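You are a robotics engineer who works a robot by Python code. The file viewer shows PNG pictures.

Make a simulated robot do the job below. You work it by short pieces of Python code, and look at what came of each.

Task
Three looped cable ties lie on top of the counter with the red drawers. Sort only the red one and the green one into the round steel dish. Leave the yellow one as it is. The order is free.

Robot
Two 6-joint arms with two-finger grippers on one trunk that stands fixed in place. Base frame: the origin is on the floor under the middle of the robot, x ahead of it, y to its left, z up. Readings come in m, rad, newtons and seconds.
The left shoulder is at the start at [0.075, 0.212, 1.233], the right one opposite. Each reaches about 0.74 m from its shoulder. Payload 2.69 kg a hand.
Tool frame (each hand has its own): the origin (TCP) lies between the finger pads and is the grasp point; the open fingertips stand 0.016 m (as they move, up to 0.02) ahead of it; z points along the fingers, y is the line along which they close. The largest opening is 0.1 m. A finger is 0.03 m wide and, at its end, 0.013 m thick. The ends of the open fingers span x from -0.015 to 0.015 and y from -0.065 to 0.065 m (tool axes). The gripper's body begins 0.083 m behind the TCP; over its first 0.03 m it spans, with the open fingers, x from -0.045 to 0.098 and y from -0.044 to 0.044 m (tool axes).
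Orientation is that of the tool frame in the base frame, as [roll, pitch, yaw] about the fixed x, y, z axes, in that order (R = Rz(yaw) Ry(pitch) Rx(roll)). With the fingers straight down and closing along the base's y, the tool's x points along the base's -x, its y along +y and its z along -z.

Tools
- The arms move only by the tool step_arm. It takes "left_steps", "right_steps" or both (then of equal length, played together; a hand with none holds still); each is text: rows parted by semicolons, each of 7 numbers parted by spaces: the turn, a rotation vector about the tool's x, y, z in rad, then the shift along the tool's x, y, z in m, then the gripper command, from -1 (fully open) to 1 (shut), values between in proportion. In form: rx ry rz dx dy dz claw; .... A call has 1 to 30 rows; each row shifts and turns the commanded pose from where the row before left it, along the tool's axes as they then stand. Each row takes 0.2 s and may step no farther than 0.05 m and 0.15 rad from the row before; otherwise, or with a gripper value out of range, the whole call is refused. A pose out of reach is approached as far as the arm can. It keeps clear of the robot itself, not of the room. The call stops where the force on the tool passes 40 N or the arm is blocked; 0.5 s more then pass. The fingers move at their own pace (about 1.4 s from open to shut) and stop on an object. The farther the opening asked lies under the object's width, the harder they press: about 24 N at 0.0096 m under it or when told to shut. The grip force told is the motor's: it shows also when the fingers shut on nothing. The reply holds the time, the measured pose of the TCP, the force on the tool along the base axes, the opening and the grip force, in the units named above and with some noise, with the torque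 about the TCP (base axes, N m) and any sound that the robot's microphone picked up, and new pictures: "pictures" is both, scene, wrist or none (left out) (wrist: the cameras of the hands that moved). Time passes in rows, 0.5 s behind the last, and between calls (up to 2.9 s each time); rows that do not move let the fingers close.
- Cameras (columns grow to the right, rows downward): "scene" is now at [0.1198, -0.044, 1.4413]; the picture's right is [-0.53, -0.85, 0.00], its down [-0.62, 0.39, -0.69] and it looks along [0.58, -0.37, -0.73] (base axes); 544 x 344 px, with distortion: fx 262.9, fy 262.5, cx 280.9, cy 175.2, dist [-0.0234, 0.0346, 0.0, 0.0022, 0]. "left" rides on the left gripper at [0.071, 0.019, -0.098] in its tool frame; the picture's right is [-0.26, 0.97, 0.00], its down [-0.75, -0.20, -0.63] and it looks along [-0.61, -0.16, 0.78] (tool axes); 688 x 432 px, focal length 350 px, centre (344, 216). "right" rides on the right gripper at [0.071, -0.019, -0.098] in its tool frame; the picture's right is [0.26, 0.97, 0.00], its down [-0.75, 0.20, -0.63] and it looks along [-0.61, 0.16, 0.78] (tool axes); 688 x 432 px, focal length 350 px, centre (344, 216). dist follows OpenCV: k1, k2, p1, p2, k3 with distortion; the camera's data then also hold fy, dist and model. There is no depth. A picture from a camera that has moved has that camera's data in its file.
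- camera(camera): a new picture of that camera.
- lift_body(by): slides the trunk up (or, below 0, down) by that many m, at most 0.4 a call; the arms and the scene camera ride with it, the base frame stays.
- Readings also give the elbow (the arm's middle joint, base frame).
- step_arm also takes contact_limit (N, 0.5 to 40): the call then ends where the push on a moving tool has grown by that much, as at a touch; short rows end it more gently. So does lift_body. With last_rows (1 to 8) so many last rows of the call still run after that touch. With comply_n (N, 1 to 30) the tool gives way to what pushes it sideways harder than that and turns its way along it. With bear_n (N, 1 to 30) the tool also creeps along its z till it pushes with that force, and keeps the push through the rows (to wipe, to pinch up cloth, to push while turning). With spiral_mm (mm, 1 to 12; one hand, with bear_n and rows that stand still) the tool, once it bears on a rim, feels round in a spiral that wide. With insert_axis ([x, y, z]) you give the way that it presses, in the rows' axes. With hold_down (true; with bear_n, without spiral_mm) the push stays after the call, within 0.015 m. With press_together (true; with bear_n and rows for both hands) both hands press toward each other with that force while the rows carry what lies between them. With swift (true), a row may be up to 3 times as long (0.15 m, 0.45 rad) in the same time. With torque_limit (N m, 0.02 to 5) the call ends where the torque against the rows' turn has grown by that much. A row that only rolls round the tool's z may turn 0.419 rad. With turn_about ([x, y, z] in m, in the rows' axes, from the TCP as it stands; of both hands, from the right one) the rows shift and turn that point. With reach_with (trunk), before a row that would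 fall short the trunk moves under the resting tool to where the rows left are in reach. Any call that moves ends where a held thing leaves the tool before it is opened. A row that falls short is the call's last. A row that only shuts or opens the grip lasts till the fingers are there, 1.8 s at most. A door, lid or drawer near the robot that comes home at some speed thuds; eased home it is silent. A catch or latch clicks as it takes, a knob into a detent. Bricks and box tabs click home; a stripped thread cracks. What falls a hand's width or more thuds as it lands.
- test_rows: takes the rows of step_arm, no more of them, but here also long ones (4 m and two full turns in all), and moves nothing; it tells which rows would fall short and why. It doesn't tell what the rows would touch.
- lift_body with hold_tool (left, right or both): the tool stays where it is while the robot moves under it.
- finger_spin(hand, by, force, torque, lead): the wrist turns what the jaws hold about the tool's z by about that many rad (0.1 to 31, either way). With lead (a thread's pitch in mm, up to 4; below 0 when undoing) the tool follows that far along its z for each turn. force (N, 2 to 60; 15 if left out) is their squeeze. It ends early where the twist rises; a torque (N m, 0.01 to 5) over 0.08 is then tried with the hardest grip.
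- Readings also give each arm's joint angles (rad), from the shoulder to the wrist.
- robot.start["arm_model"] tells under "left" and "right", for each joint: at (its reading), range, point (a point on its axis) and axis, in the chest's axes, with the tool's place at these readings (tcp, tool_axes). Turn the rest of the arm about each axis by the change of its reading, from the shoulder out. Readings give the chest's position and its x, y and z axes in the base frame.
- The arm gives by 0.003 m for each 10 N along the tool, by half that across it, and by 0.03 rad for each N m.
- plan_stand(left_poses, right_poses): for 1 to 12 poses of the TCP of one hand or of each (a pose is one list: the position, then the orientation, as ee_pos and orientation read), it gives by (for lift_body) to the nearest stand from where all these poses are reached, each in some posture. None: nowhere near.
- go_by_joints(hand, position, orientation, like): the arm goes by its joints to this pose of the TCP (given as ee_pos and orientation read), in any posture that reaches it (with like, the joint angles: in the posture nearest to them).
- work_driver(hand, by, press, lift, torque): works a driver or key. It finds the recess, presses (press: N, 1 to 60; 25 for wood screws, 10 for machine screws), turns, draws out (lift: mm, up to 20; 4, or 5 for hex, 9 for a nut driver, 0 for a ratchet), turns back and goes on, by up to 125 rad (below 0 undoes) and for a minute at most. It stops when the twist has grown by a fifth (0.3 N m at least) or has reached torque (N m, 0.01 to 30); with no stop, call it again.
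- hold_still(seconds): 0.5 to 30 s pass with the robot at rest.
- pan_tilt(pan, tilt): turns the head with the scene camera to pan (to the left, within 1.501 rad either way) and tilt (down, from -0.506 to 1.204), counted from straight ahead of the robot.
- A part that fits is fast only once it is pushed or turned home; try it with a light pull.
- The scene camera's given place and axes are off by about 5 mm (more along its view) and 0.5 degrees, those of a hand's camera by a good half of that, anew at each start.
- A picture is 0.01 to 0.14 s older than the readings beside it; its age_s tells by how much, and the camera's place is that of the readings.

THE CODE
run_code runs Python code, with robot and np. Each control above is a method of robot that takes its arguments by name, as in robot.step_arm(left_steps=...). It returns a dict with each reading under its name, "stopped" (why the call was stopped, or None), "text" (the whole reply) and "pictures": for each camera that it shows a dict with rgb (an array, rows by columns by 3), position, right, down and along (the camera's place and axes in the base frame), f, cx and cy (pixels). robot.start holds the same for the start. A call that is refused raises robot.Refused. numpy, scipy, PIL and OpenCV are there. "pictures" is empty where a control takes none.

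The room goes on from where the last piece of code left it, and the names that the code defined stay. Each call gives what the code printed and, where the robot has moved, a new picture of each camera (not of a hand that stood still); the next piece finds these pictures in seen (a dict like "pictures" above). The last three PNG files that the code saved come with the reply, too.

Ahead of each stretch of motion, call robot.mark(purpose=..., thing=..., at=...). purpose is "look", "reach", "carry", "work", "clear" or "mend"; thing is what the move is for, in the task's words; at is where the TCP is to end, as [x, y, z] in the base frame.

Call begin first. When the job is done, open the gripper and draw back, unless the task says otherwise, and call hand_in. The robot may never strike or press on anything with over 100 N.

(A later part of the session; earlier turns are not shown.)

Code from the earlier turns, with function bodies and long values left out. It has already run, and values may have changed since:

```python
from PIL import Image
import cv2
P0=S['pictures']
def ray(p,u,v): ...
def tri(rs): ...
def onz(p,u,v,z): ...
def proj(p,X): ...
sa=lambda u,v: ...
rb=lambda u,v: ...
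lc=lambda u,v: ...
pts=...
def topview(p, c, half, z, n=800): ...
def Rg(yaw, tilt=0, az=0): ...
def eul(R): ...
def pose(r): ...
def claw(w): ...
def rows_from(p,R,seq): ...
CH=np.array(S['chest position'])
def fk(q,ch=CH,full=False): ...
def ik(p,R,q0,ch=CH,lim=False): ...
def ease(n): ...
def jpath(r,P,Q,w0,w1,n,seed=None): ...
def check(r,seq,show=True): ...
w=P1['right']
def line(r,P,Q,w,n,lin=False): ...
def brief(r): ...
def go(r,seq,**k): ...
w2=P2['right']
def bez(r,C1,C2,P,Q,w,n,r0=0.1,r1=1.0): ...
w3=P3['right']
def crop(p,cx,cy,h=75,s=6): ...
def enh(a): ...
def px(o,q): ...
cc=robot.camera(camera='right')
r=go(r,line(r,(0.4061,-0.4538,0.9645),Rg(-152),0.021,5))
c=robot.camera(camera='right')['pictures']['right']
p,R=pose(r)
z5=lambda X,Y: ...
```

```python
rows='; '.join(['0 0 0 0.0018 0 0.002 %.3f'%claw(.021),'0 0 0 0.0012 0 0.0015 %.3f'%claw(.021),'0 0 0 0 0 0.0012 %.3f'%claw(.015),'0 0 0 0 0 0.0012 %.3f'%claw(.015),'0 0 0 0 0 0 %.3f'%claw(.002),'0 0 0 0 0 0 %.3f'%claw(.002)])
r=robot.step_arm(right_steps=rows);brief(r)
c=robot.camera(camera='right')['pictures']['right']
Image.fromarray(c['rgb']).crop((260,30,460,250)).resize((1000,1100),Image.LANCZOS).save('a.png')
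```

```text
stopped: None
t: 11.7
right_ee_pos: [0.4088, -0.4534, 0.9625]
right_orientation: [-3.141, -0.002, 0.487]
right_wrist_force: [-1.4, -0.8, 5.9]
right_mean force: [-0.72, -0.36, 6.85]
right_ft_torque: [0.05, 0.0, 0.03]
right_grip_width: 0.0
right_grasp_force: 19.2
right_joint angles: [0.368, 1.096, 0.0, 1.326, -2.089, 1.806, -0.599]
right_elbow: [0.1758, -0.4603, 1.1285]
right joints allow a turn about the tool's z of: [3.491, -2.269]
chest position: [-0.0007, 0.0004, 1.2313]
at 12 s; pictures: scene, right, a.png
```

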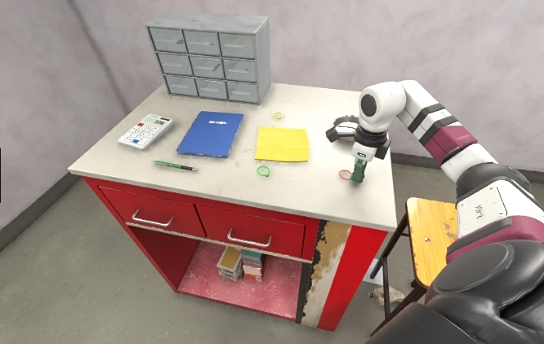

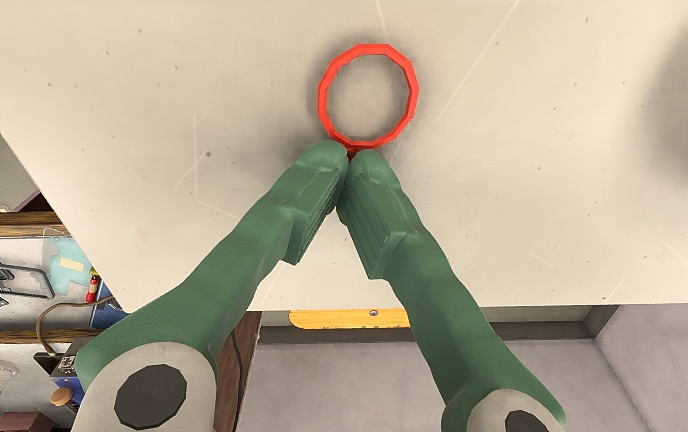

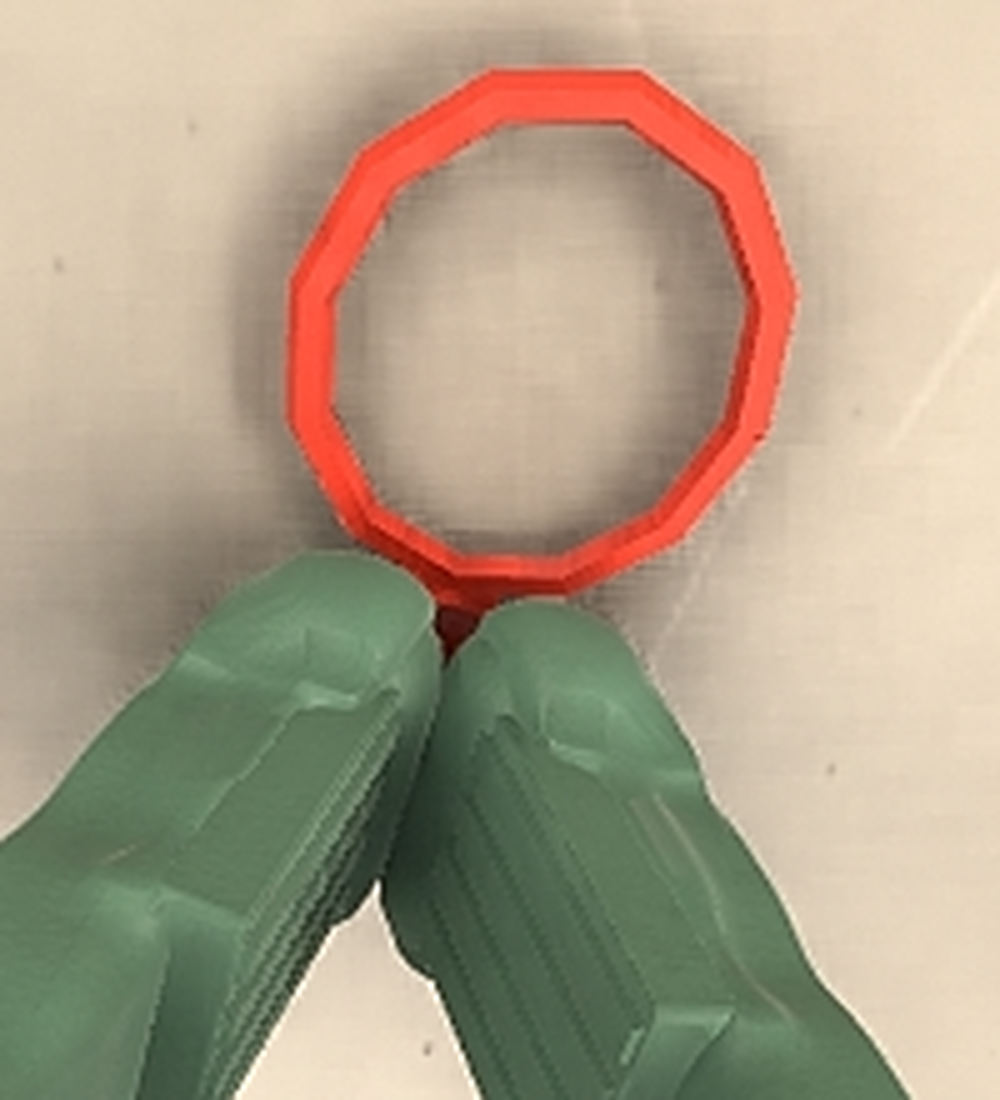

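```python
c5=c
for k,(a,b,cc_) in pts.items():
    print(k,tri([ray(P0['scene'],*sa(*a)),ray(P0['left'],*lc(*cc_))]))
def ringfit(p,z,seedxy):
    a=p['rgb'].astype(float);red=(a[...,0]-a[...,1])/(a[...,0]+1)
    big=cv2.resize(red,None,fx=4,fy=4,interpolation=cv2.INTER_CUBIC)
    m=(big>0.36).astype(np.uint8)
    cs,h=cv2.findContours(m,cv2.RETR_CCOMP,cv2.CHAIN_APPROX_NONE)
    u=(proj(p,[*seedxy,z])+.5)*4-.5
    cs=sorted([x for x in cs if cv2.pointPolygonTest(x,tuple(map(float,u)),False)>0],key=cv2.contourArea)
    out=[]
    for x in cs[:2]:
        W=np.array([onz(p,*((q+.5)/4-.5),z)[:2] for q in x[::3,0]])
        d=np.array([-np.sin(np.radians(13)),np.cos(np.radians(13))])
        out.append((W.mean(0),round(np.ptp(W@d)*1000,2)))
    return out
for z in (0.937,0.940,0.943,0.946):
    print(z)
    for n,pp_ in (('w',w),('w2',w2),('c5',c5)): print('  ',n,pp_['position'],ringfit(pp_,z,(0.434,-0.44)))
imgs=[robot.camera(camera='left')['pictures']['left']['rgb'].astype(float) for i in range(8)]
L=np.mean(imgs,0)
def st(a,lo,hi): return np.clip((a-lo)/(hi-lo)*255,0,255).astype(np.uint8)
A=cv2.resize(L[165:265,160:250,1],None,fx=9,fy=9,interpolation=cv2.INTER_CUBIC);B=cv2.resize(L[95:195,465:555,1],None,fx=9,fy=9,interpolation=cv2.INTER_CUBIC)
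Image.fromarray(st(np.hstack([A,B]),60,150)).save('a.png')
```

```text
green (array([ 0.56  , -0.2644,  0.942 ]), [0.0007, 0.0007])
yellow (array([ 0.7619, -0.43  ,  0.9447]), [0.0001, 0.0001])
cloth near-left (array([ 0.6119, -0.2664,  0.9432]), [0.0012, 0.0012])
cloth far-left (array([ 0.7322, -0.3505,  0.9459]), [0.0007, 0.0007])
cloth near right (array([ 0.5261, -0.3851,  0.9443]), [0.0017, 0.0017])
0.937
   w [ 0.4868 -0.3958  1.103 ] [(array([ 0.4321, -0.4407]), np.float64(28.24)), (array([ 0.43  , -0.4418]), np.float64(34.95))]
   w2 [ 0.4986 -0.4048  1.0637] [(array([ 0.4319, -0.4401]), np.float64(28.25)), (array([ 0.4298, -0.4412]), np.float64(35.04))]
   c5 [ 0.4628 -0.4027  1.0602] [(array([ 0.4346, -0.4399]), np.float64(28.5)), (array([ 0.4338, -0.4403]), np.float64(35.67))]
0.94
   w [ 0.4868 -0.3958  1.103 ] [(array([ 0.4331, -0.4399]), np.float64(27.73)), (array([ 0.4311, -0.441 ]), np.float64(34.32))]
   w2 [ 0.4986 -0.4048  1.0637] [(array([ 0.4335, -0.4392]), np.float64(27.58)), (array([ 0.4314, -0.4404]), np.float64(34.21))]
   c5 [ 0.4628 -0.4027  1.0602] [(array([ 0.4353, -0.439 ]), np.float64(27.81)), (array([ 0.4345, -0.4393]), np.float64(34.8))]
0.943
   w [ 0.4868 -0.3958  1.103 ] [(array([ 0.4341, -0.4391]), np.float64(27.22)), (array([ 0.4321, -0.4401]), np.float64(33.69))]
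   w2 [ 0.4986 -0.4048  1.0637] [(array([ 0.435 , -0.4384]), np.float64(26.91)), (array([ 0.433 , -0.4395]), np.float64(33.38))]
   c5 [ 0.4628 -0.4027  1.0602] [(array([ 0.4359, -0.4381]), np.float64(27.11)), (array([ 0.4352, -0.4384]), np.float64(33.93))]
0.946
   w [ 0.4868 -0.3958  1.103 ] [(array([ 0.435 , -0.4383]), np.float64(26.71)), (array([ 0.4331, -0.4393]), np.float64(33.06))]
   w2 [ 0.4986 -0.4048  1.0637] [(array([ 0.4366, -0.4376]), np.float64(26.24)), (array([ 0.4347, -0.4386]), np.float64(32.55))]
   c5 [ 0.4628 -0.4027  1.0602] [(array([ 0.4366, -0.4372]), np.float64(26.42)), (array([ 0.4359, -0.4375]), np.float64(33.07))]
at 12 s; pictures: a.png
```

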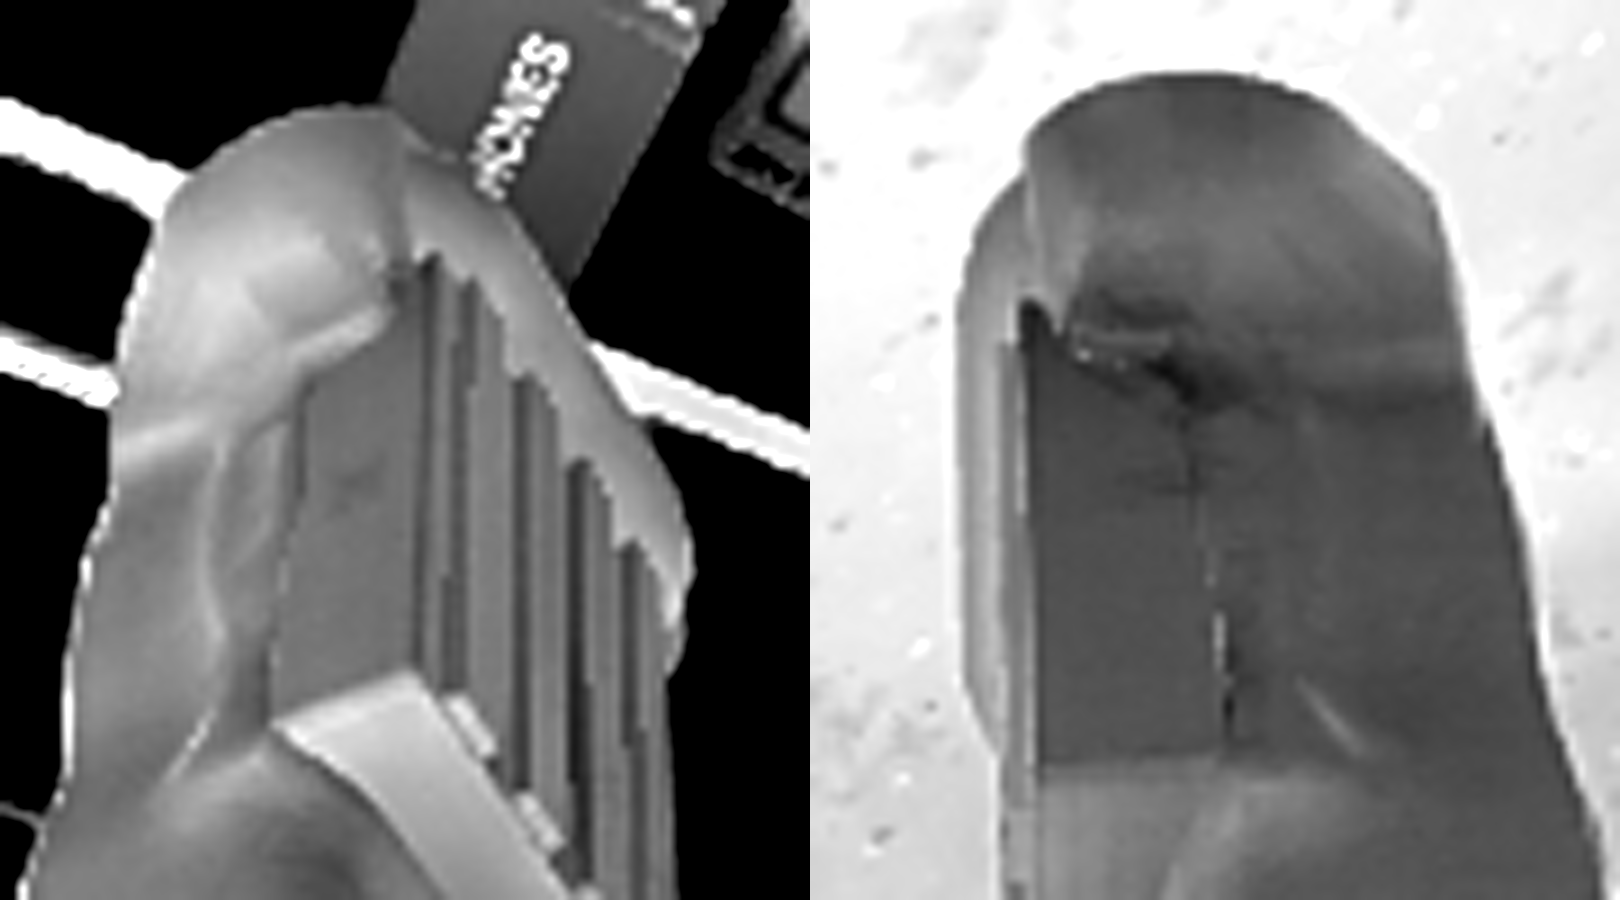

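```python
p,R=pose(r)
rc=dict(r);rc['right_ee_pos']=[p[0],p[1],0.9590]
robot.mark(purpose='mend',thing='red cable tie',at=[0.4365,-0.4385,0.961])
seq=bez(rc,(p[0],p[1],0.979),(0.4365,-0.4385,0.977),(0.4365,-0.4385,0.9655),Rg(-167),0.045,7,r0=0.15,r1=0.9)
r=go(rc,seq)
c=robot.camera(camera='right')['pictures']['right'];c6=c
p,R=pose(r)
for z in (0.938,0.940,0.943):
    o=ringfit(c,z,(0.435,-0.439));print(z,o,R.T@(np.r_[o[0][0],z]-p))
Image.fromarray(c['rgb']).crop((200,90,500,300)).resize((1200,840),Image.BICUBIC).save('a.png')
```

```text
stopped: None
t: 13.4
right_ee_pos: [0.4382, -0.4379, 0.9642]
right_orientation: [-3.14, 0.007, 0.225]
right_wrist_force: [-0.7, 0.4, 0.0]
right_ft_torque: [0.04, 0.0, -0.03]
right_grip_width: 0.0447
right_grasp_force: 0.0
right_joint angles: [0.487, 1.005, 0.0, 1.26, -2.204, 1.869, -0.351]
right_elbow: [0.2052, -0.4462, 1.1179]
right joints allow a turn about the tool's z of: [3.316, -2.618]
chest position: [-0.0006, 0.0005, 1.2331]
0.938 [(array([ 0.4348, -0.4384]), np.float64(28.1)), (array([ 0.4327, -0.4394]), np.float64(34.81))] [-0.0033 -0.0002  0.0262]
0.94 [(array([ 0.4359, -0.4378]), np.float64(27.65)), (array([ 0.4338, -0.4388]), np.float64(34.24))] [-0.0021 -0.0005  0.0242]
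0.943 [(array([ 0.4375, -0.437 ]), np.float64(26.96)), (array([ 0.4355, -0.438 ]), np.float64(33.4))] [-0.0003 -0.001   0.0212]
at 13 s; pictures: scene, right, a.png
```

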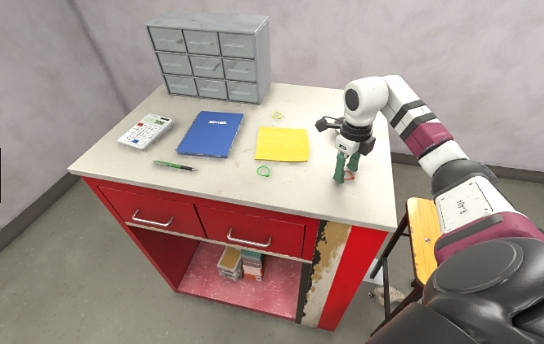

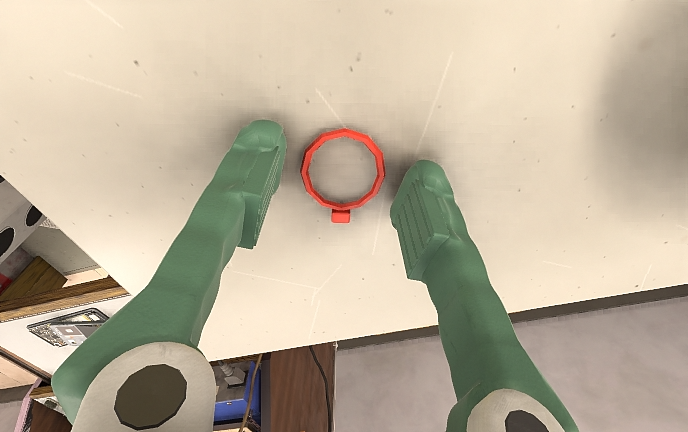

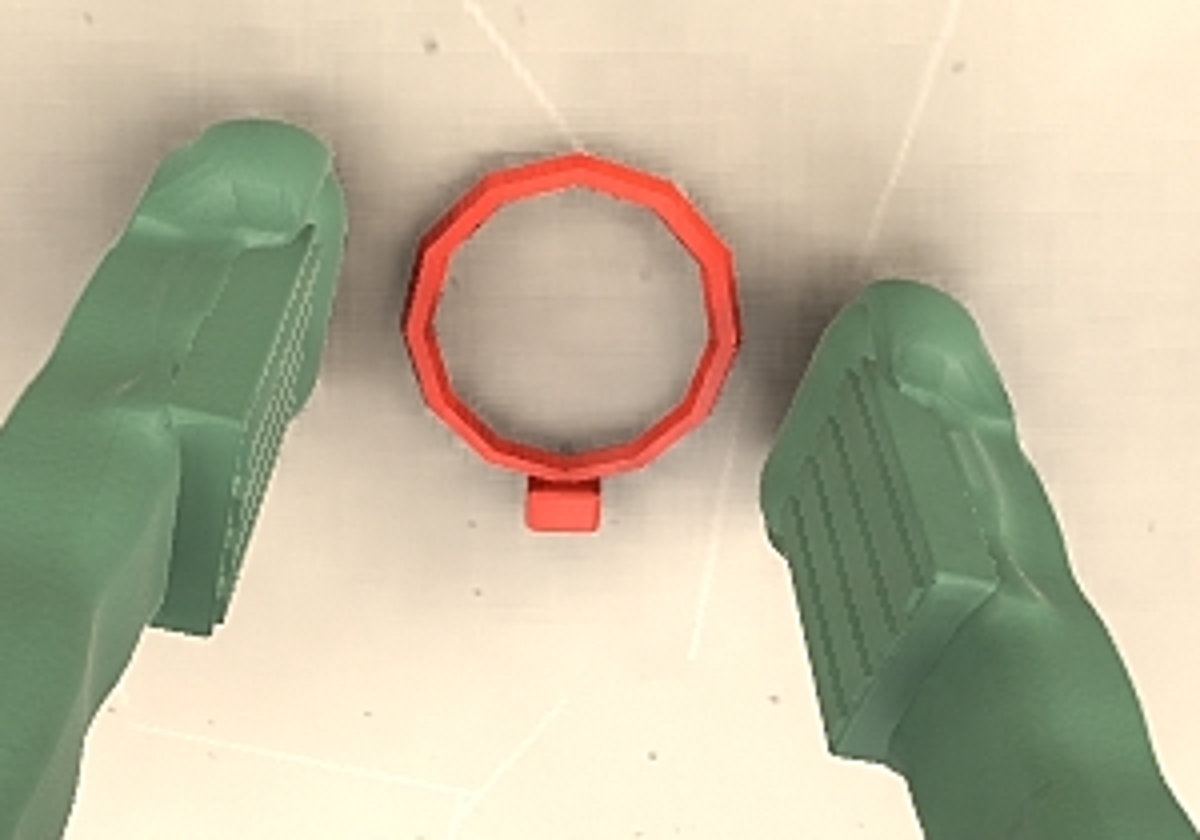

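```python
def rel(*rows,**k):
    r=robot.step_arm(right_steps='; '.join('0 0 0 %.5f %.5f %.5f %.4f'%(a,b,c_,claw(w_)) for a,b,c_,w_ in rows),**k);brief(r);return r
r=rel((0,0,.003,.041),(0,0,.0025,.041),(0,0,.002,.041))
if r['stopped'] is None and 4<r['right_wrist_force'][2]<22:
    r=rel((0,0,0,.036),(0,0,0,.032),(0,0,0,.028),(0,0,0,.028))
c=robot.camera(camera='right')['pictures']['right'];c7=c
Image.fromarray(c['rgb']).crop((270,100,430,240)).resize((1120,980),Image.BICUBIC).save('a.png')
```

```text
stopped: None
t: 14.2
right_ee_pos: [0.4364, -0.4363, 0.9617]
right_orientation: [3.141, 0.004, 0.224]
right_wrist_force: [0.6, -0.6, 8.0]
right_ft_torque: [0.02, -0.02, -0.04]
right_grip_width: 0.0406
right_grasp_force: 0.0
right_joint angles: [0.482, 1.002, 0.0, 1.255, -2.208, 1.857, -0.354]
right_elbow: [0.2049, -0.4436, 1.116]
right joints allow a turn about the tool's z of: [3.316, -2.618]
chest position: [-0.0004, 0.0013, 1.2319]
stopped: None
t: 16.1
right_ee_pos: [0.436, -0.4358, 0.962]
right_orientation: [3.141, -0.004, 0.229]
right_wrist_force: [1.1, 1.8, 7.8]
right_mean force: [-0.18, 1.17, 7.71]
right_ft_torque: [0.05, 0.03, -0.05]
right_grip_width: 0.0304
right_grasp_force: 4.1
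right_joint angles: [0.475, 1.005, 0.0, 1.264, -2.197, 1.848, -0.351]
right_elbow: [0.2039, -0.4448, 1.1173]
right joints allow a turn about the tool's z of: [3.316, -2.618]
chest position: [-0.0007, 0.0018, 1.2318]
at 16 s; pictures: scene, right, a.png
```

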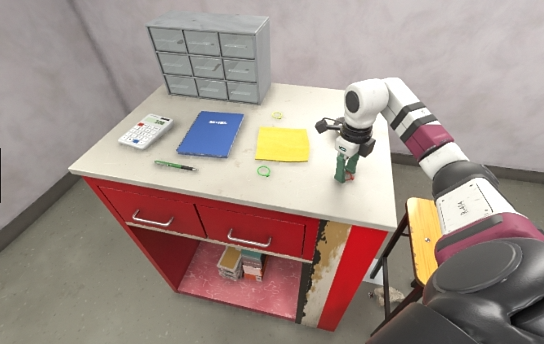

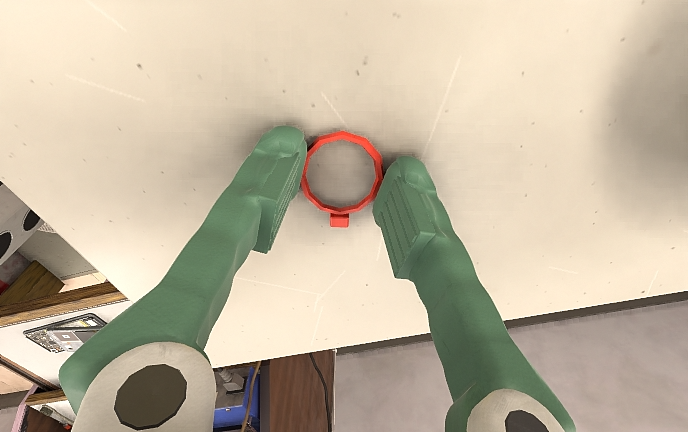

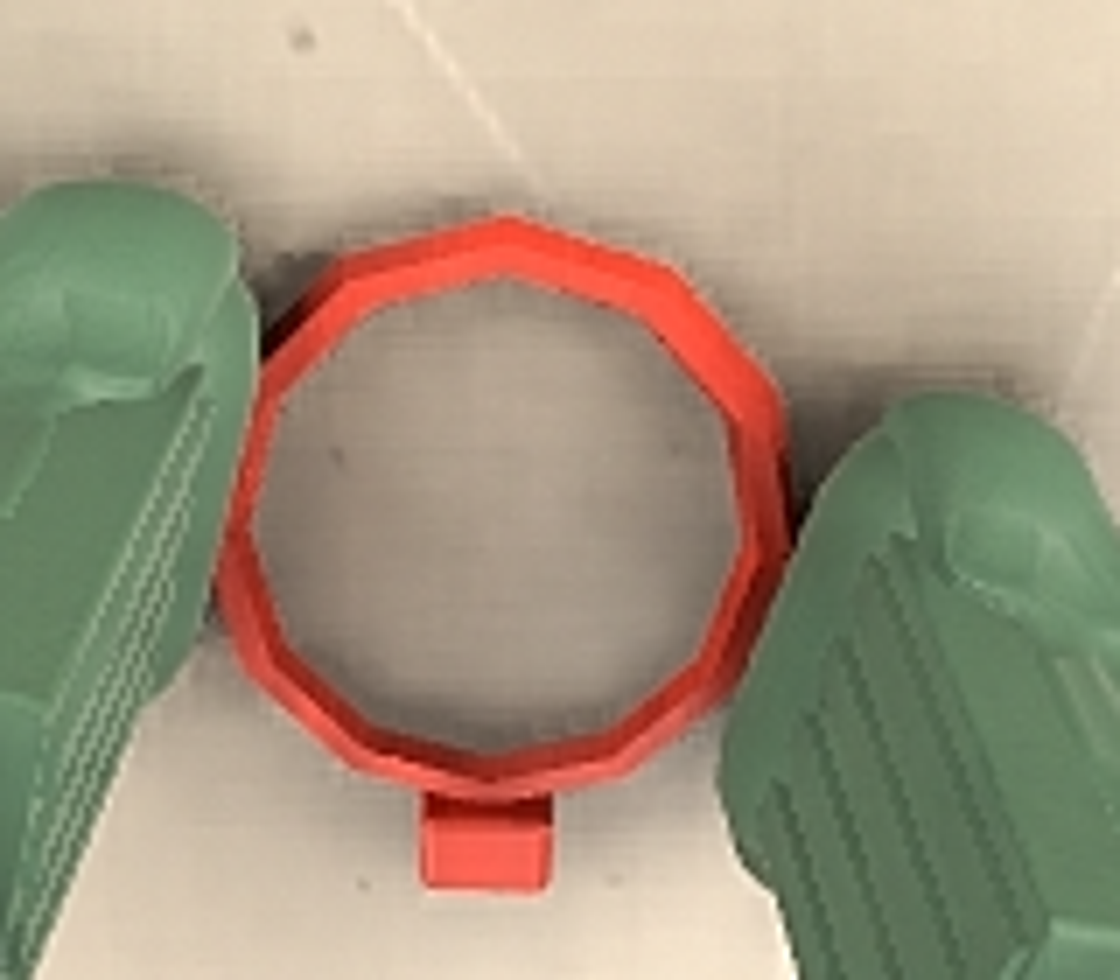

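```python
for n,pp_ in (('w2',w2),('w3',w3),('c5',c5),('c6',c6),('c7',c7)): print(n,ringfit(pp_,0.94,(0.435,-0.438)))
Image.fromarray(np.hstack([topview(x,(0.433,-0.438),0.03,0.940,700) for x in (c6,c7)])).save('a.png')
```

```text
w2 [(array([ 0.4335, -0.4392]), np.float64(27.58)), (array([ 0.4314, -0.4404]), np.float64(34.21))]
w3 []
c5 [(array([ 0.4353, -0.439 ]), np.float64(27.81)), (array([ 0.4345, -0.4393]), np.float64(34.8))]
c6 [(array([ 0.4359, -0.4378]), np.float64(27.65)), (array([ 0.4338, -0.4388]), np.float64(34.24))]
c7 [(array([ 0.433 , -0.4366]), np.float64(27.79)), (array([ 0.431 , -0.4379]), np.float64(32.38))]
at 16 s; pictures: a.png
```

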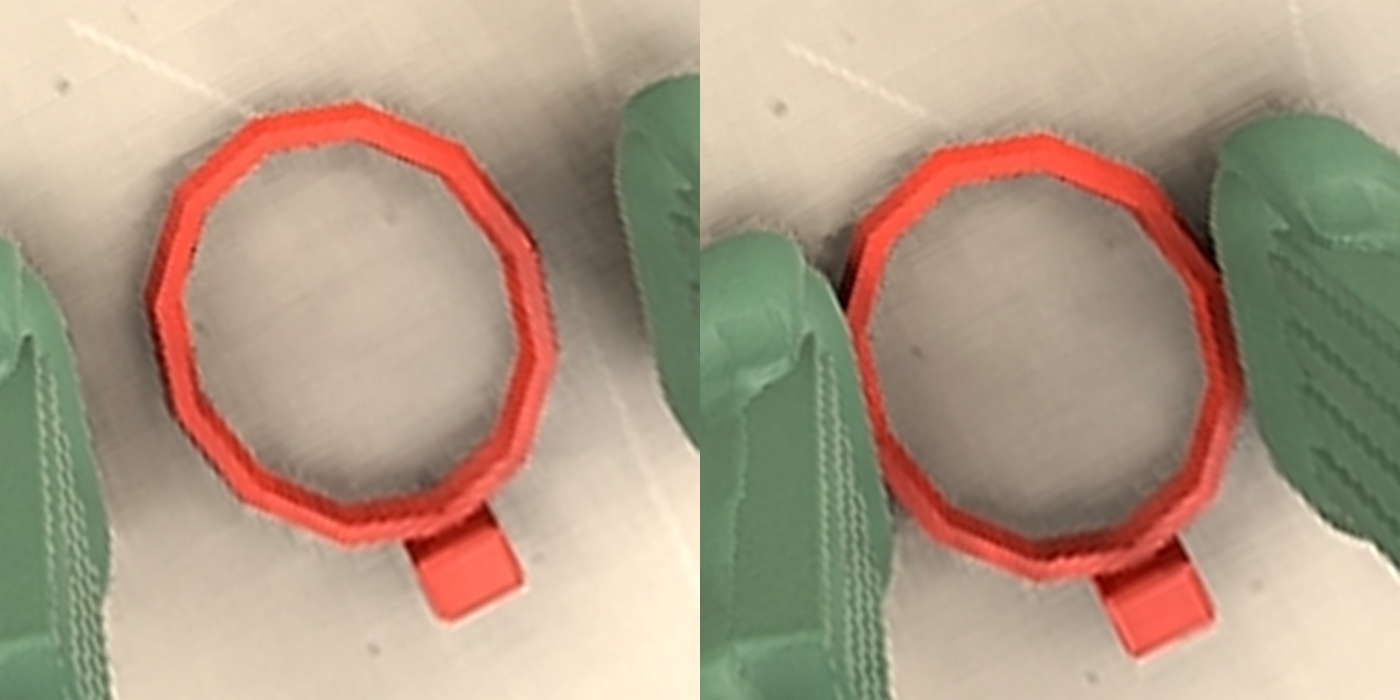

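```python
r=rel((0,0,0,.0245),(0,0,0,.0245))
c=robot.camera(camera='right')['pictures']['right'];c8=c
Image.fromarray(c['rgb']).crop((270,100,430,240)).resize((1120,980),Image.BICUBIC).save('a.png')
```

```text
stopped: None
t: 17.1
right_ee_pos: [0.436, -0.436, 0.962]
right_orientation: [3.141, -0.002, 0.228]
right_wrist_force: [0.2, 2.0, 7.7]
right_mean force: [-0.09, 1.51, 7.6]
right_ft_torque: [0.07, 0.03, -0.01]
right_grip_width: 0.0304
right_grasp_force: 11.3
right_joint angles: [0.476, 1.004, 0.0, 1.262, -2.201, 1.852, -0.354]
right_elbow: [0.2041, -0.4416, 1.1172]
right joints allow a turn about the tool's z of: [3.316, -2.618]
chest position: [-0.0007, 0.0017, 1.2318]
at 17 s; pictures: scene, a.png
```

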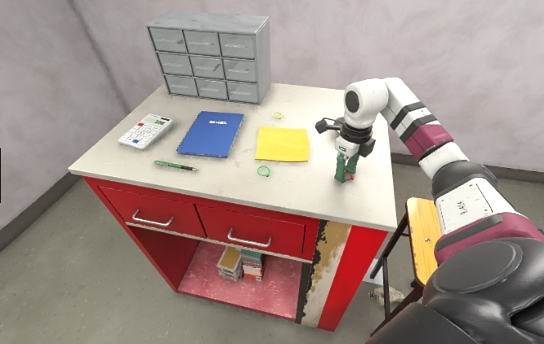

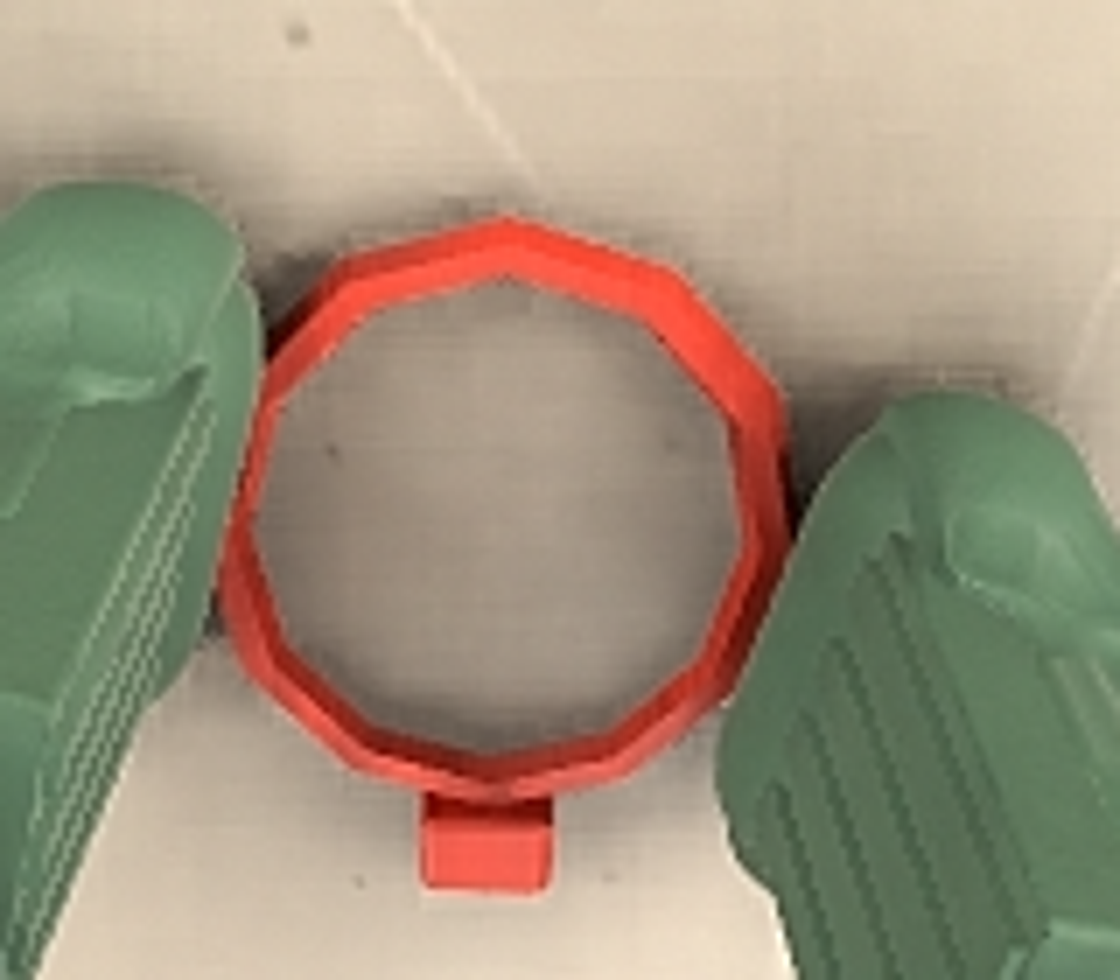

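```python
robot.mark(purpose='carry',thing='red cable tie',at=[0.557,-0.575,0.975])
r=rel((0,0,-.002,.0245),(0,0,-.002,.0245),(0,0,-.002,.0245),(0,0,-.002,.0245),(0,0,-.003,.0245))
c=robot.camera(camera='right')['pictures']['right'];c9=c
Image.fromarray(c['rgb']).crop((270,100,430,240)).resize((1120,980),Image.BICUBIC).save('a.png')
```

```text
stopped: stopped in row 5 (right hand): the held thing left the tool; the commanded pose is now the measured one
t: 18.5
right_ee_pos: [0.4372, -0.4378, 0.968]
right_orientation: [3.141, 0.002, 0.229]
right_wrist_force: [1.6, -0.2, -1.1]
right_ft_torque: [0.04, 0.0, 0.01]
right_grip_width: 0.0231
right_grasp_force: 0.5
right_joint angles: [0.487, 1.014, 0.0, 1.269, -2.194, 1.871, -0.347]
right_elbow: [0.207, -0.4435, 1.1208]
right joints allow a turn about the tool's z of: [3.316, -2.618]
chest position: [0.0009, 0.0008, 1.2318]
stopped in row 5 (right hand): the held thing left the tool; the commanded pose is now the measured one
at 18 s; pictures: scene, right, a.png
```

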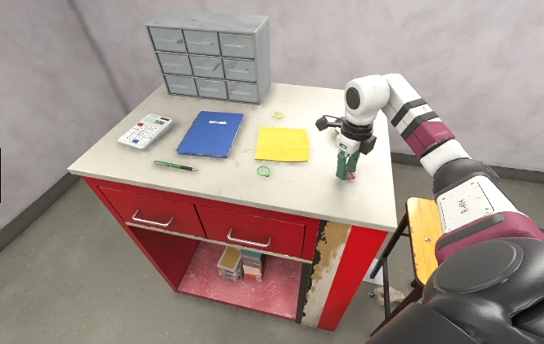

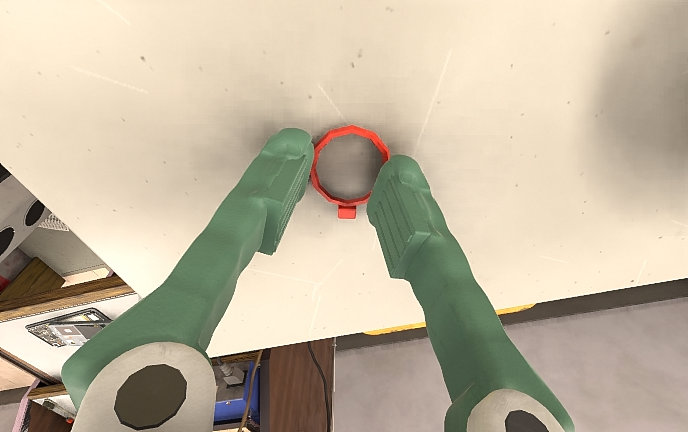

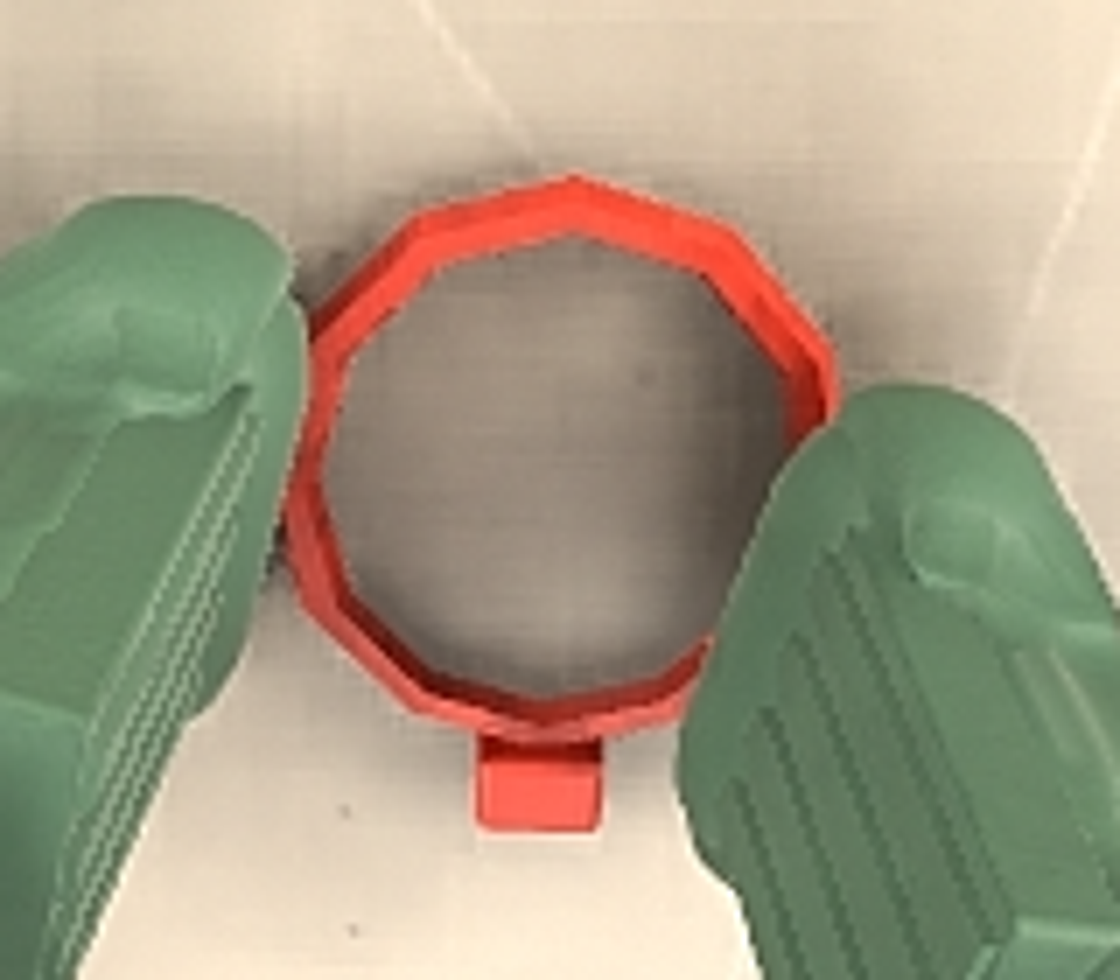

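```python
def edge_pts(p,A,B,z,n=40,half=0.012):
    A=np.array(A);B=np.array(B);d=(B-A)/np.linalg.norm(B-A);nn=np.array([-d[1],d[0]]);out=[]
    g=p['rgb'].astype(np.float32)
    ts=np.linspace(-half,half,121)
    for s in np.linspace(0,1,n):
        W=np.c_[A+(B-A)*s+ts[:,None]*nn,np.full(len(ts),z)]
        uv=proj(p,W).astype(np.float32)
        if uv[0].min()<2 or uv[1].min()<2 or uv[0].max()>g.shape[1]-3 or uv[1].max()>g.shape[0]-3: continue
        v=cv2.remap(g,uv[0][None],uv[1][None],cv2.INTER_LINEAR)[0]
        if ((v[:,1]-v[:,0])>12).any(): continue
        gr=np.abs(np.convolve(v[:,2],[1,1,1,0,-1,-1,-1],'valid'));i=gr.argmax()
        if gr[i]>40: out.append(W[i+3,:2])
    return np.array(out)
def fitline(P):
    for it in range(4):
        m=P.mean(0);d=np.linalg.svd(P-m)[2][0];n=np.array([-d[1],d[0]]);e=(P-m)@n
        P=P[np.abs(e-np.median(e))<max(0.0005,2*np.std(e))]
    return m,np.degrees(np.arctan2(d[1],d[0]))%180,len(P),round(np.std(e),4)
nS=np.array([np.cos(np.radians(224.5)),np.sin(np.radians(224.5))]);nF=np.array([np.cos(np.radians(134.5)),np.sin(np.radians(134.5))])
for z in (0.938,0.9415):
  for n,pp_ in (('w',w),('w2',w2),('w3',w3),('c5',c5),('c9',c9)):
    for nm,A,B,nn in (('side',(0.29,-0.469),(0.42,-0.598),nS),('front',(0.28,-0.403),(0.45,-0.235),nF)):
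        P=edge_pts(pp_,A,B,z)
        if len(P)>4: f=fitline(P);print(z,n,nm,f,round(f[0]@nn,4))
Image.fromarray(topview(c9,(0.433,-0.438),0.035,0.940,700)).save('a.png')
for dz in (0,0.05,0.1):
    ch=CH+[0,0,dz];print('dz',dz)
    for name,P,Q in [('side',(0.333,-0.53,0.957),Rg(-135)),('side up',(0.345,-0.52,0.985),Rg(-135)),('g0',(0.59,-0.267,0.962),Rg(-180)),('front',(0.463,-0.198,0.957),Rg(-225)),('front2',(0.43,-0.231,0.957),Rg(-225)),('front2 up',(0.44,-0.241,0.975),Rg(-225))]:
        q,e=ik(np.array(P),Q,[0.6,0.8,0,1.0,-2.4,1.7,-0.3],ch)
        print('  ',name,q,round(e,4))
```

```text
0.938 w side (array([ 0.3492, -0.5261]), np.float64(134.5616751192364), 33, np.float64(0.0002)) 0.1197
0.938 w front (array([ 0.3296, -0.3486]), np.float64(44.33219953160458), 13, np.float64(0.0001)) -0.4797
0.938 w2 side (array([ 0.3449, -0.5198]), np.float64(134.74052044933313), 22, np.float64(0.0002)) 0.1183
0.938 w2 front (array([ 0.3328, -0.346 ]), np.float64(44.83477693687783), 9, np.float64(0.0001)) -0.48
0.938 w3 side (array([ 0.3525, -0.5254]), np.float64(134.77249714699087), 31, np.float64(0.0002)) 0.1169
0.938 w3 front (array([ 0.3342, -0.3445]), np.float64(44.58751564525898), 15, np.float64(0.0001)) -0.4799
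0.938 c5 side (array([ 0.3571, -0.5331]), np.float64(134.6206264825494), 21, np.float64(0.0002)) 0.1189
0.938 c5 front (array([ 0.3061, -0.3727]), np.float64(43.913021547440955), 6, np.float64(0.0001)) -0.4804
0.938 c9 side (array([ 0.3478, -0.5247]), np.float64(134.38904907209536), 23, np.float64(0.0002)) 0.1197
0.938 c9 front (array([ 0.3333, -0.3451]), np.float64(44.55747955711978), 12, np.float64(0.0002)) -0.4798
0.9415 w side (array([ 0.3503, -0.5216]), np.float64(134.57734175378454), 35, np.float64(0.0002)) 0.1157
0.9415 w front (array([ 0.3274, -0.3551]), np.float64(44.373300064363164), 13, np.float64(0.0001)) -0.4828
0.9415 w2 side (array([ 0.3502, -0.5174]), np.float64(134.75923920909338), 22, np.float64(0.0002)) 0.1129
0.9415 w2 front (array([ 0.3362, -0.3488]), np.float64(44.65029059524451), 8, np.float64(0.0001)) -0.4844
0.9415 w3 side (array([ 0.3545, -0.5208]), np.float64(134.81238271292835), 29, np.float64(0.0002)) 0.1122
0.9415 w3 front (array([ 0.3336, -0.3506]), np.float64(44.62607496545713), 13, np.float64(0.0001)) -0.4839
0.9415 c5 side (array([ 0.3537, -0.532 ]), np.float64(138.31950661067881), 25, np.float64(0.0077)) 0.1206
0.9415 c5 front (array([ 0.311 , -0.3733]), np.float64(44.28699405491524), 5, np.float64(0.0001)) -0.4842
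0.9415 c9 side (array([ 0.3464, -0.5155]), np.float64(134.4167345743684), 22, np.float64(0.0002)) 0.1143
0.9415 c9 front (array([ 0.3342, -0.3503]), np.float64(44.63198440887733), 9, np.float64(0.0001)) -0.4841
dz 0
   side [ 0.0059  1.3816  0.      1.2869 -1.7541  1.5237 -1.0626] 0.0
   side up [ 0.0753  1.4086  0.      1.3141 -1.745   1.5998 -1.0165] 0.0
   g0 [ 1.0817  0.4775  0.      0.6137 -2.7567  1.739  -0.1009] 0.0
   front [ 0.6504  0.3616  0.      1.6113 -2.6964  2.2245  1.028 ] 0.0
   front2 [ 0.5502  0.4823  0.      1.7455 -2.5476  2.242   1.0773] 0.0
   front2 up [ 0.6045  0.5285  0.      1.7001 -2.4992  2.2505  1.0789] 0.0
dz 0.05
   side [ 0.02    1.2486  0.      1.2232 -1.8811  1.4809 -1.1098] 0.0
   side up [ 0.0685  1.284   0.      1.2698 -1.8633  1.5499 -1.0535] 0.0
   g0 [ 1.0757  0.4418  0.      0.4299 -2.7767  1.5508 -0.1411] 0.0
   front [ 0.5631  0.315   0.      1.5525 -2.7795  2.089   0.9624] 0.0
   front2 [ 0.4564  0.426   0.      1.6913 -2.6545  2.1129  0.9916] 0.0
   front2 up [ 0.5084  0.4732  0.      1.6572 -2.603   2.1294  0.9987] 0.0
dz 0.1
   side [ 0.0443  1.122   0.      1.1211 -1.9968  1.4201 -1.1796] 0.0
   side up [ 0.0754  1.1607  0.      1.19   -1.9785  1.4901 -1.1122] 0.0
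   g0 [ 1.1246  0.4083  0.      0.1215 -2.7815  1.2846 -0.2053] 0.0068
   front [ 0.4983  0.2722  0.      1.4538 -2.8462  1.9334  0.9067] 0.0
   front2 [ 0.3849  0.3712  0.      1.5995 -2.7438  1.9643  0.9165] 0.0
   front2 up [ 0.4329  0.4175  0.      1.5779 -2.6943  1.9897  0.9245] 0.0
at 18 s; pictures: a.png
```

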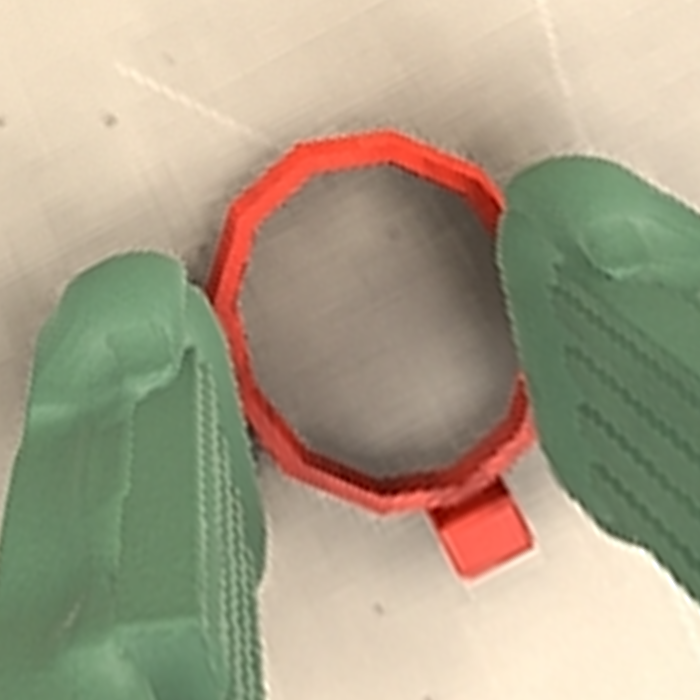

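```python
u=lambda a:np.array([np.cos(np.radians(a)),np.sin(np.radians(a))])
ring=np.array([0.4358,-0.4417]);st_=ring+0.030*u(26)
p,R=pose(r)
robot.mark(purpose='mend',thing='red cable tie',at=[*st_,0.9622])
r=go(r,bez(r,p+[0.005,0.002,0.004],(*st_,0.974),(*st_,0.9622),Rg(-154),0.0215,6,r0=0,r1=0.8))
```

```text
stopped: None
t: 20.1
right_ee_pos: [0.463, -0.4288, 0.9621]
right_orientation: [-3.141, -0.001, 0.453]
right_wrist_force: [-0.8, 0.2, -1.0]
right_ft_torque: [-0.01, 0.02, 0.01]
right_grip_width: 0.0223
right_grasp_force: 0.1
right_joint angles: [0.576, 0.937, 0.0, 1.171, -2.299, 1.871, -0.613]
right_elbow: [0.2305, -0.4281, 1.1134]
right joints allow a turn about the tool's z of: [3.491, -2.269]
chest position: [0.001, 0.0004, 1.2319]
at 20 s; pictures: scene, right
```

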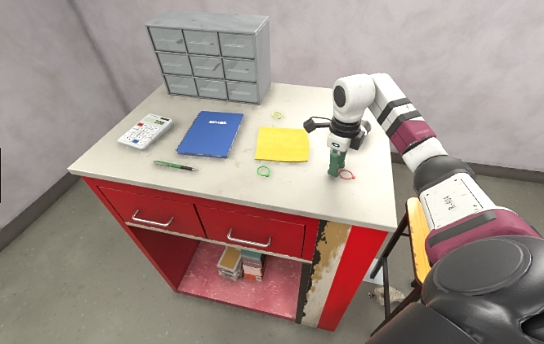

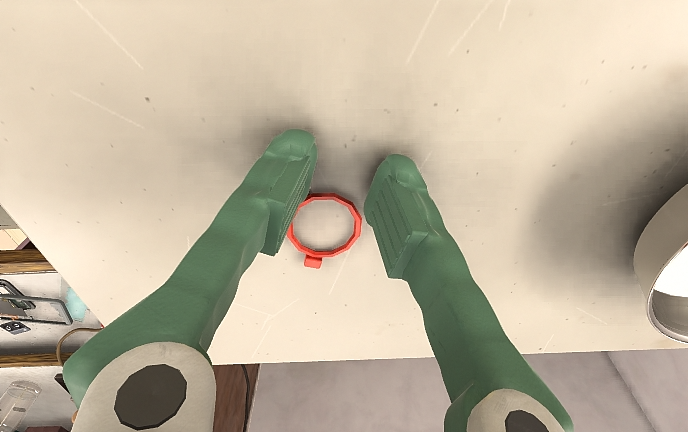

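```python
def pushpath(ring0,a0,a1,Lturn,L,z,n,w_,gap=0.007,back=0.023,tilt=lambda s:np.eye(3)):
    ss=np.linspace(0,L,400);ang=a0+(a1-a0)*np.clip(ss/Lturn,0,1)
    xy=ring0-np.cumsum(np.array([u(a) for a in ang]),0)*(ss[1]-ss[0])
    out=[]
    for e in ease(n):
        s=-gap+e*(L+gap)
        if s<0: a=a0;c_=ring0-s*u(a0)
        else: i=min(399,int(round(s/L*399)));a=ang[i];c_=xy[i]
        out.append((np.r_[c_+back*u(a),z],tilt(e)@Rg(a-180),w_))
    return out
p,R=pose(r)
seq=pushpath(p[:2]-0.030*u(26),26,44.6,0.065,0.080,0.9618,12,0.0215)
print(seq[-1][0])
robot.mark(purpose='work',thing='red cable tie',at=list(seq[-1][0]))
r=go(r,seq)
def toolview(r,c,z=0.939,cx=-0.02,half=0.05,n=1000):
    # up = tool +x, right = tool +y, 0.1 mm per px for the defaults
    p,R=pose(r);ex=R[:2,0]/np.linalg.norm(R[:2,0]);ey=np.array([ex[1],-ex[0]])
    a,b=np.meshgrid(cx+np.linspace(half,-half,n),np.linspace(-half,half,n),indexing='ij')
    W=np.c_[p[:2]+a.reshape(-1,1)*ex+b.reshape(-1,1)*ey,np.full(n*n,z)]
    uv=proj(c,W).astype(np.float32)
    im=cv2.remap(c['rgb'],uv[0].reshape(n,n),uv[1].reshape(n,n),cv2.INTER_CUBIC)
    cv2.drawMarker(im,(n//2,int(round((cx+half)/(2*half)*n))),(0,0,255),cv2.MARKER_CROSS,30,1)
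    return im
c=robot.camera(camera='right')['pictures']['right']
Image.fromarray(toolview(r,c,cx=-0.03)).save('a.png')
```

```text
[ 0.3888 -0.4738  0.9618]
stopped: None
t: 22.8
right_ee_pos: [0.3874, -0.4744, 0.9644]
right_orientation: [-3.14, 0.0, 0.782]
right_wrist_force: [1.2, 0.7, 2.9]
right_ft_torque: [-0.05, 0.0, 0.01]
right_grip_width: 0.0223
right_grasp_force: 0.0
right_joint angles: [0.283, 1.182, 0.0, 1.335, -1.995, 1.749, -0.918]
right_elbow: [0.1543, -0.4745, 1.137]
right joints allow a turn about the tool's z of: [3.84, -2.094]
chest position: [0.0006, 0.0008, 1.2318]
at 23 s; pictures: scene, right, a.png
```

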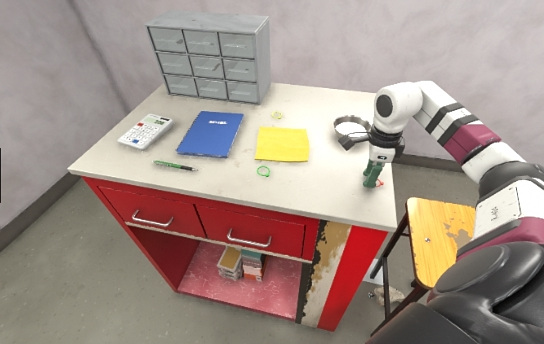

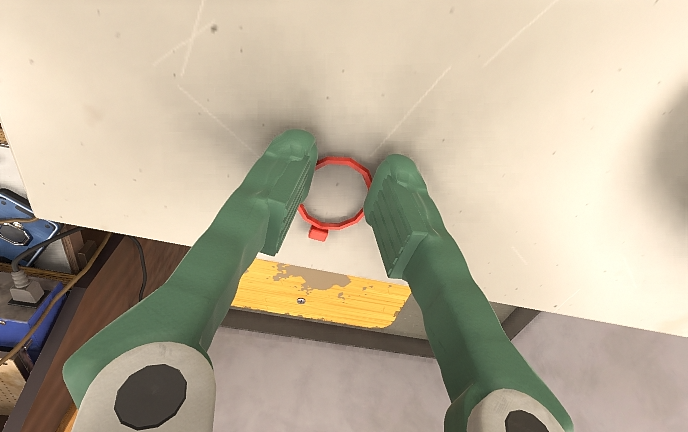

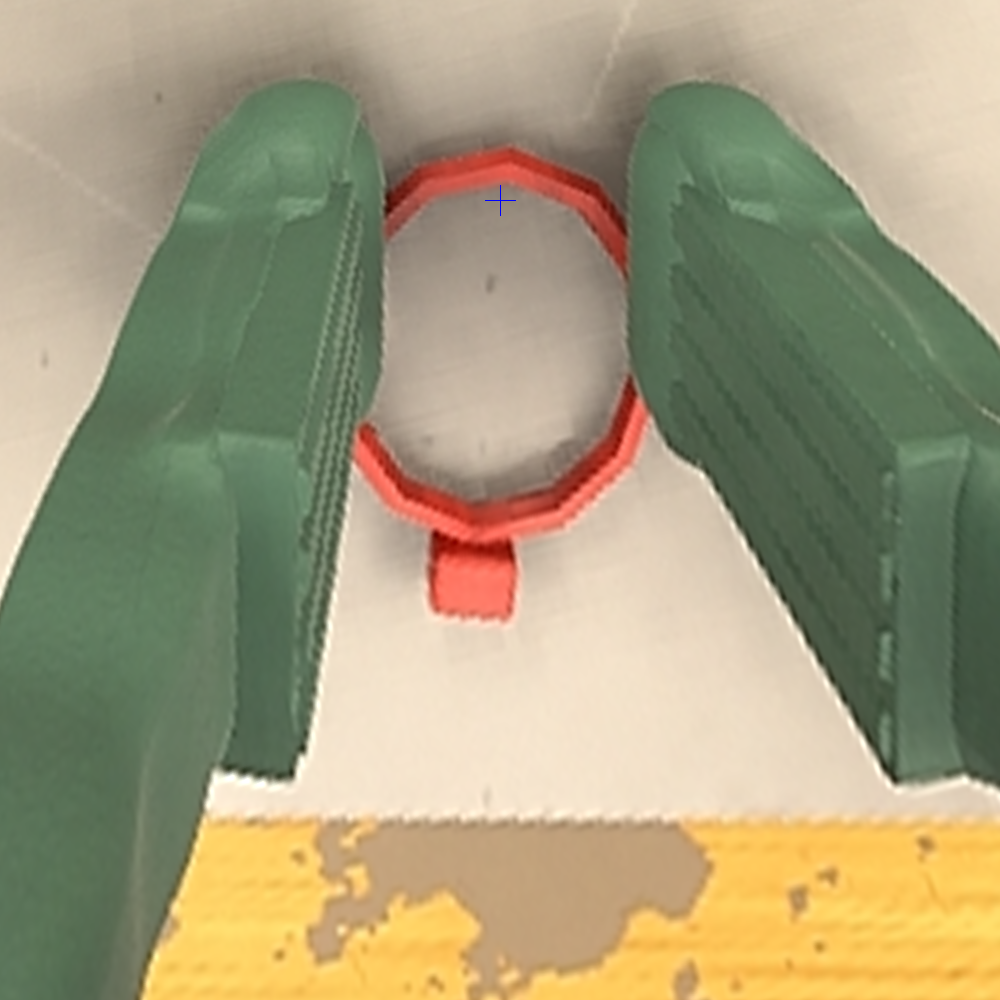

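```python
p,R=pose(r)
robot.mark(purpose='work',thing='red cable tie',at=list(p+R@[-0.036,0,0]))
r=rel(*[(-0.036*d,0,0,.0215) for d in np.diff(np.r_[0,ease(7)])])
c=robot.camera(camera='right')['pictures']['right']
Image.fromarray(toolview(r,c,cx=-0.02)).save('a.png')
```

```text
stopped: None
t: 24.4
right_ee_pos: [0.3626, -0.4976, 0.9643]
right_orientation: [-3.138, 0.001, 0.779]
right_wrist_force: [0.3, 2.0, 4.9]
right_ft_torque: [0.01, 0.07, 0.01]
right_grip_width: 0.0223
right_grasp_force: 0.1
right_joint angles: [0.166, 1.279, 0.0, 1.326, -1.885, 1.66, -0.963]
right_elbow: [0.1292, -0.4868, 1.1603]
right joints allow a turn about the tool's z of: [3.84, -1.92]
chest position: [-0.0002, 0.0006, 1.2326]
at 24 s; pictures: scene, right, a.png
```

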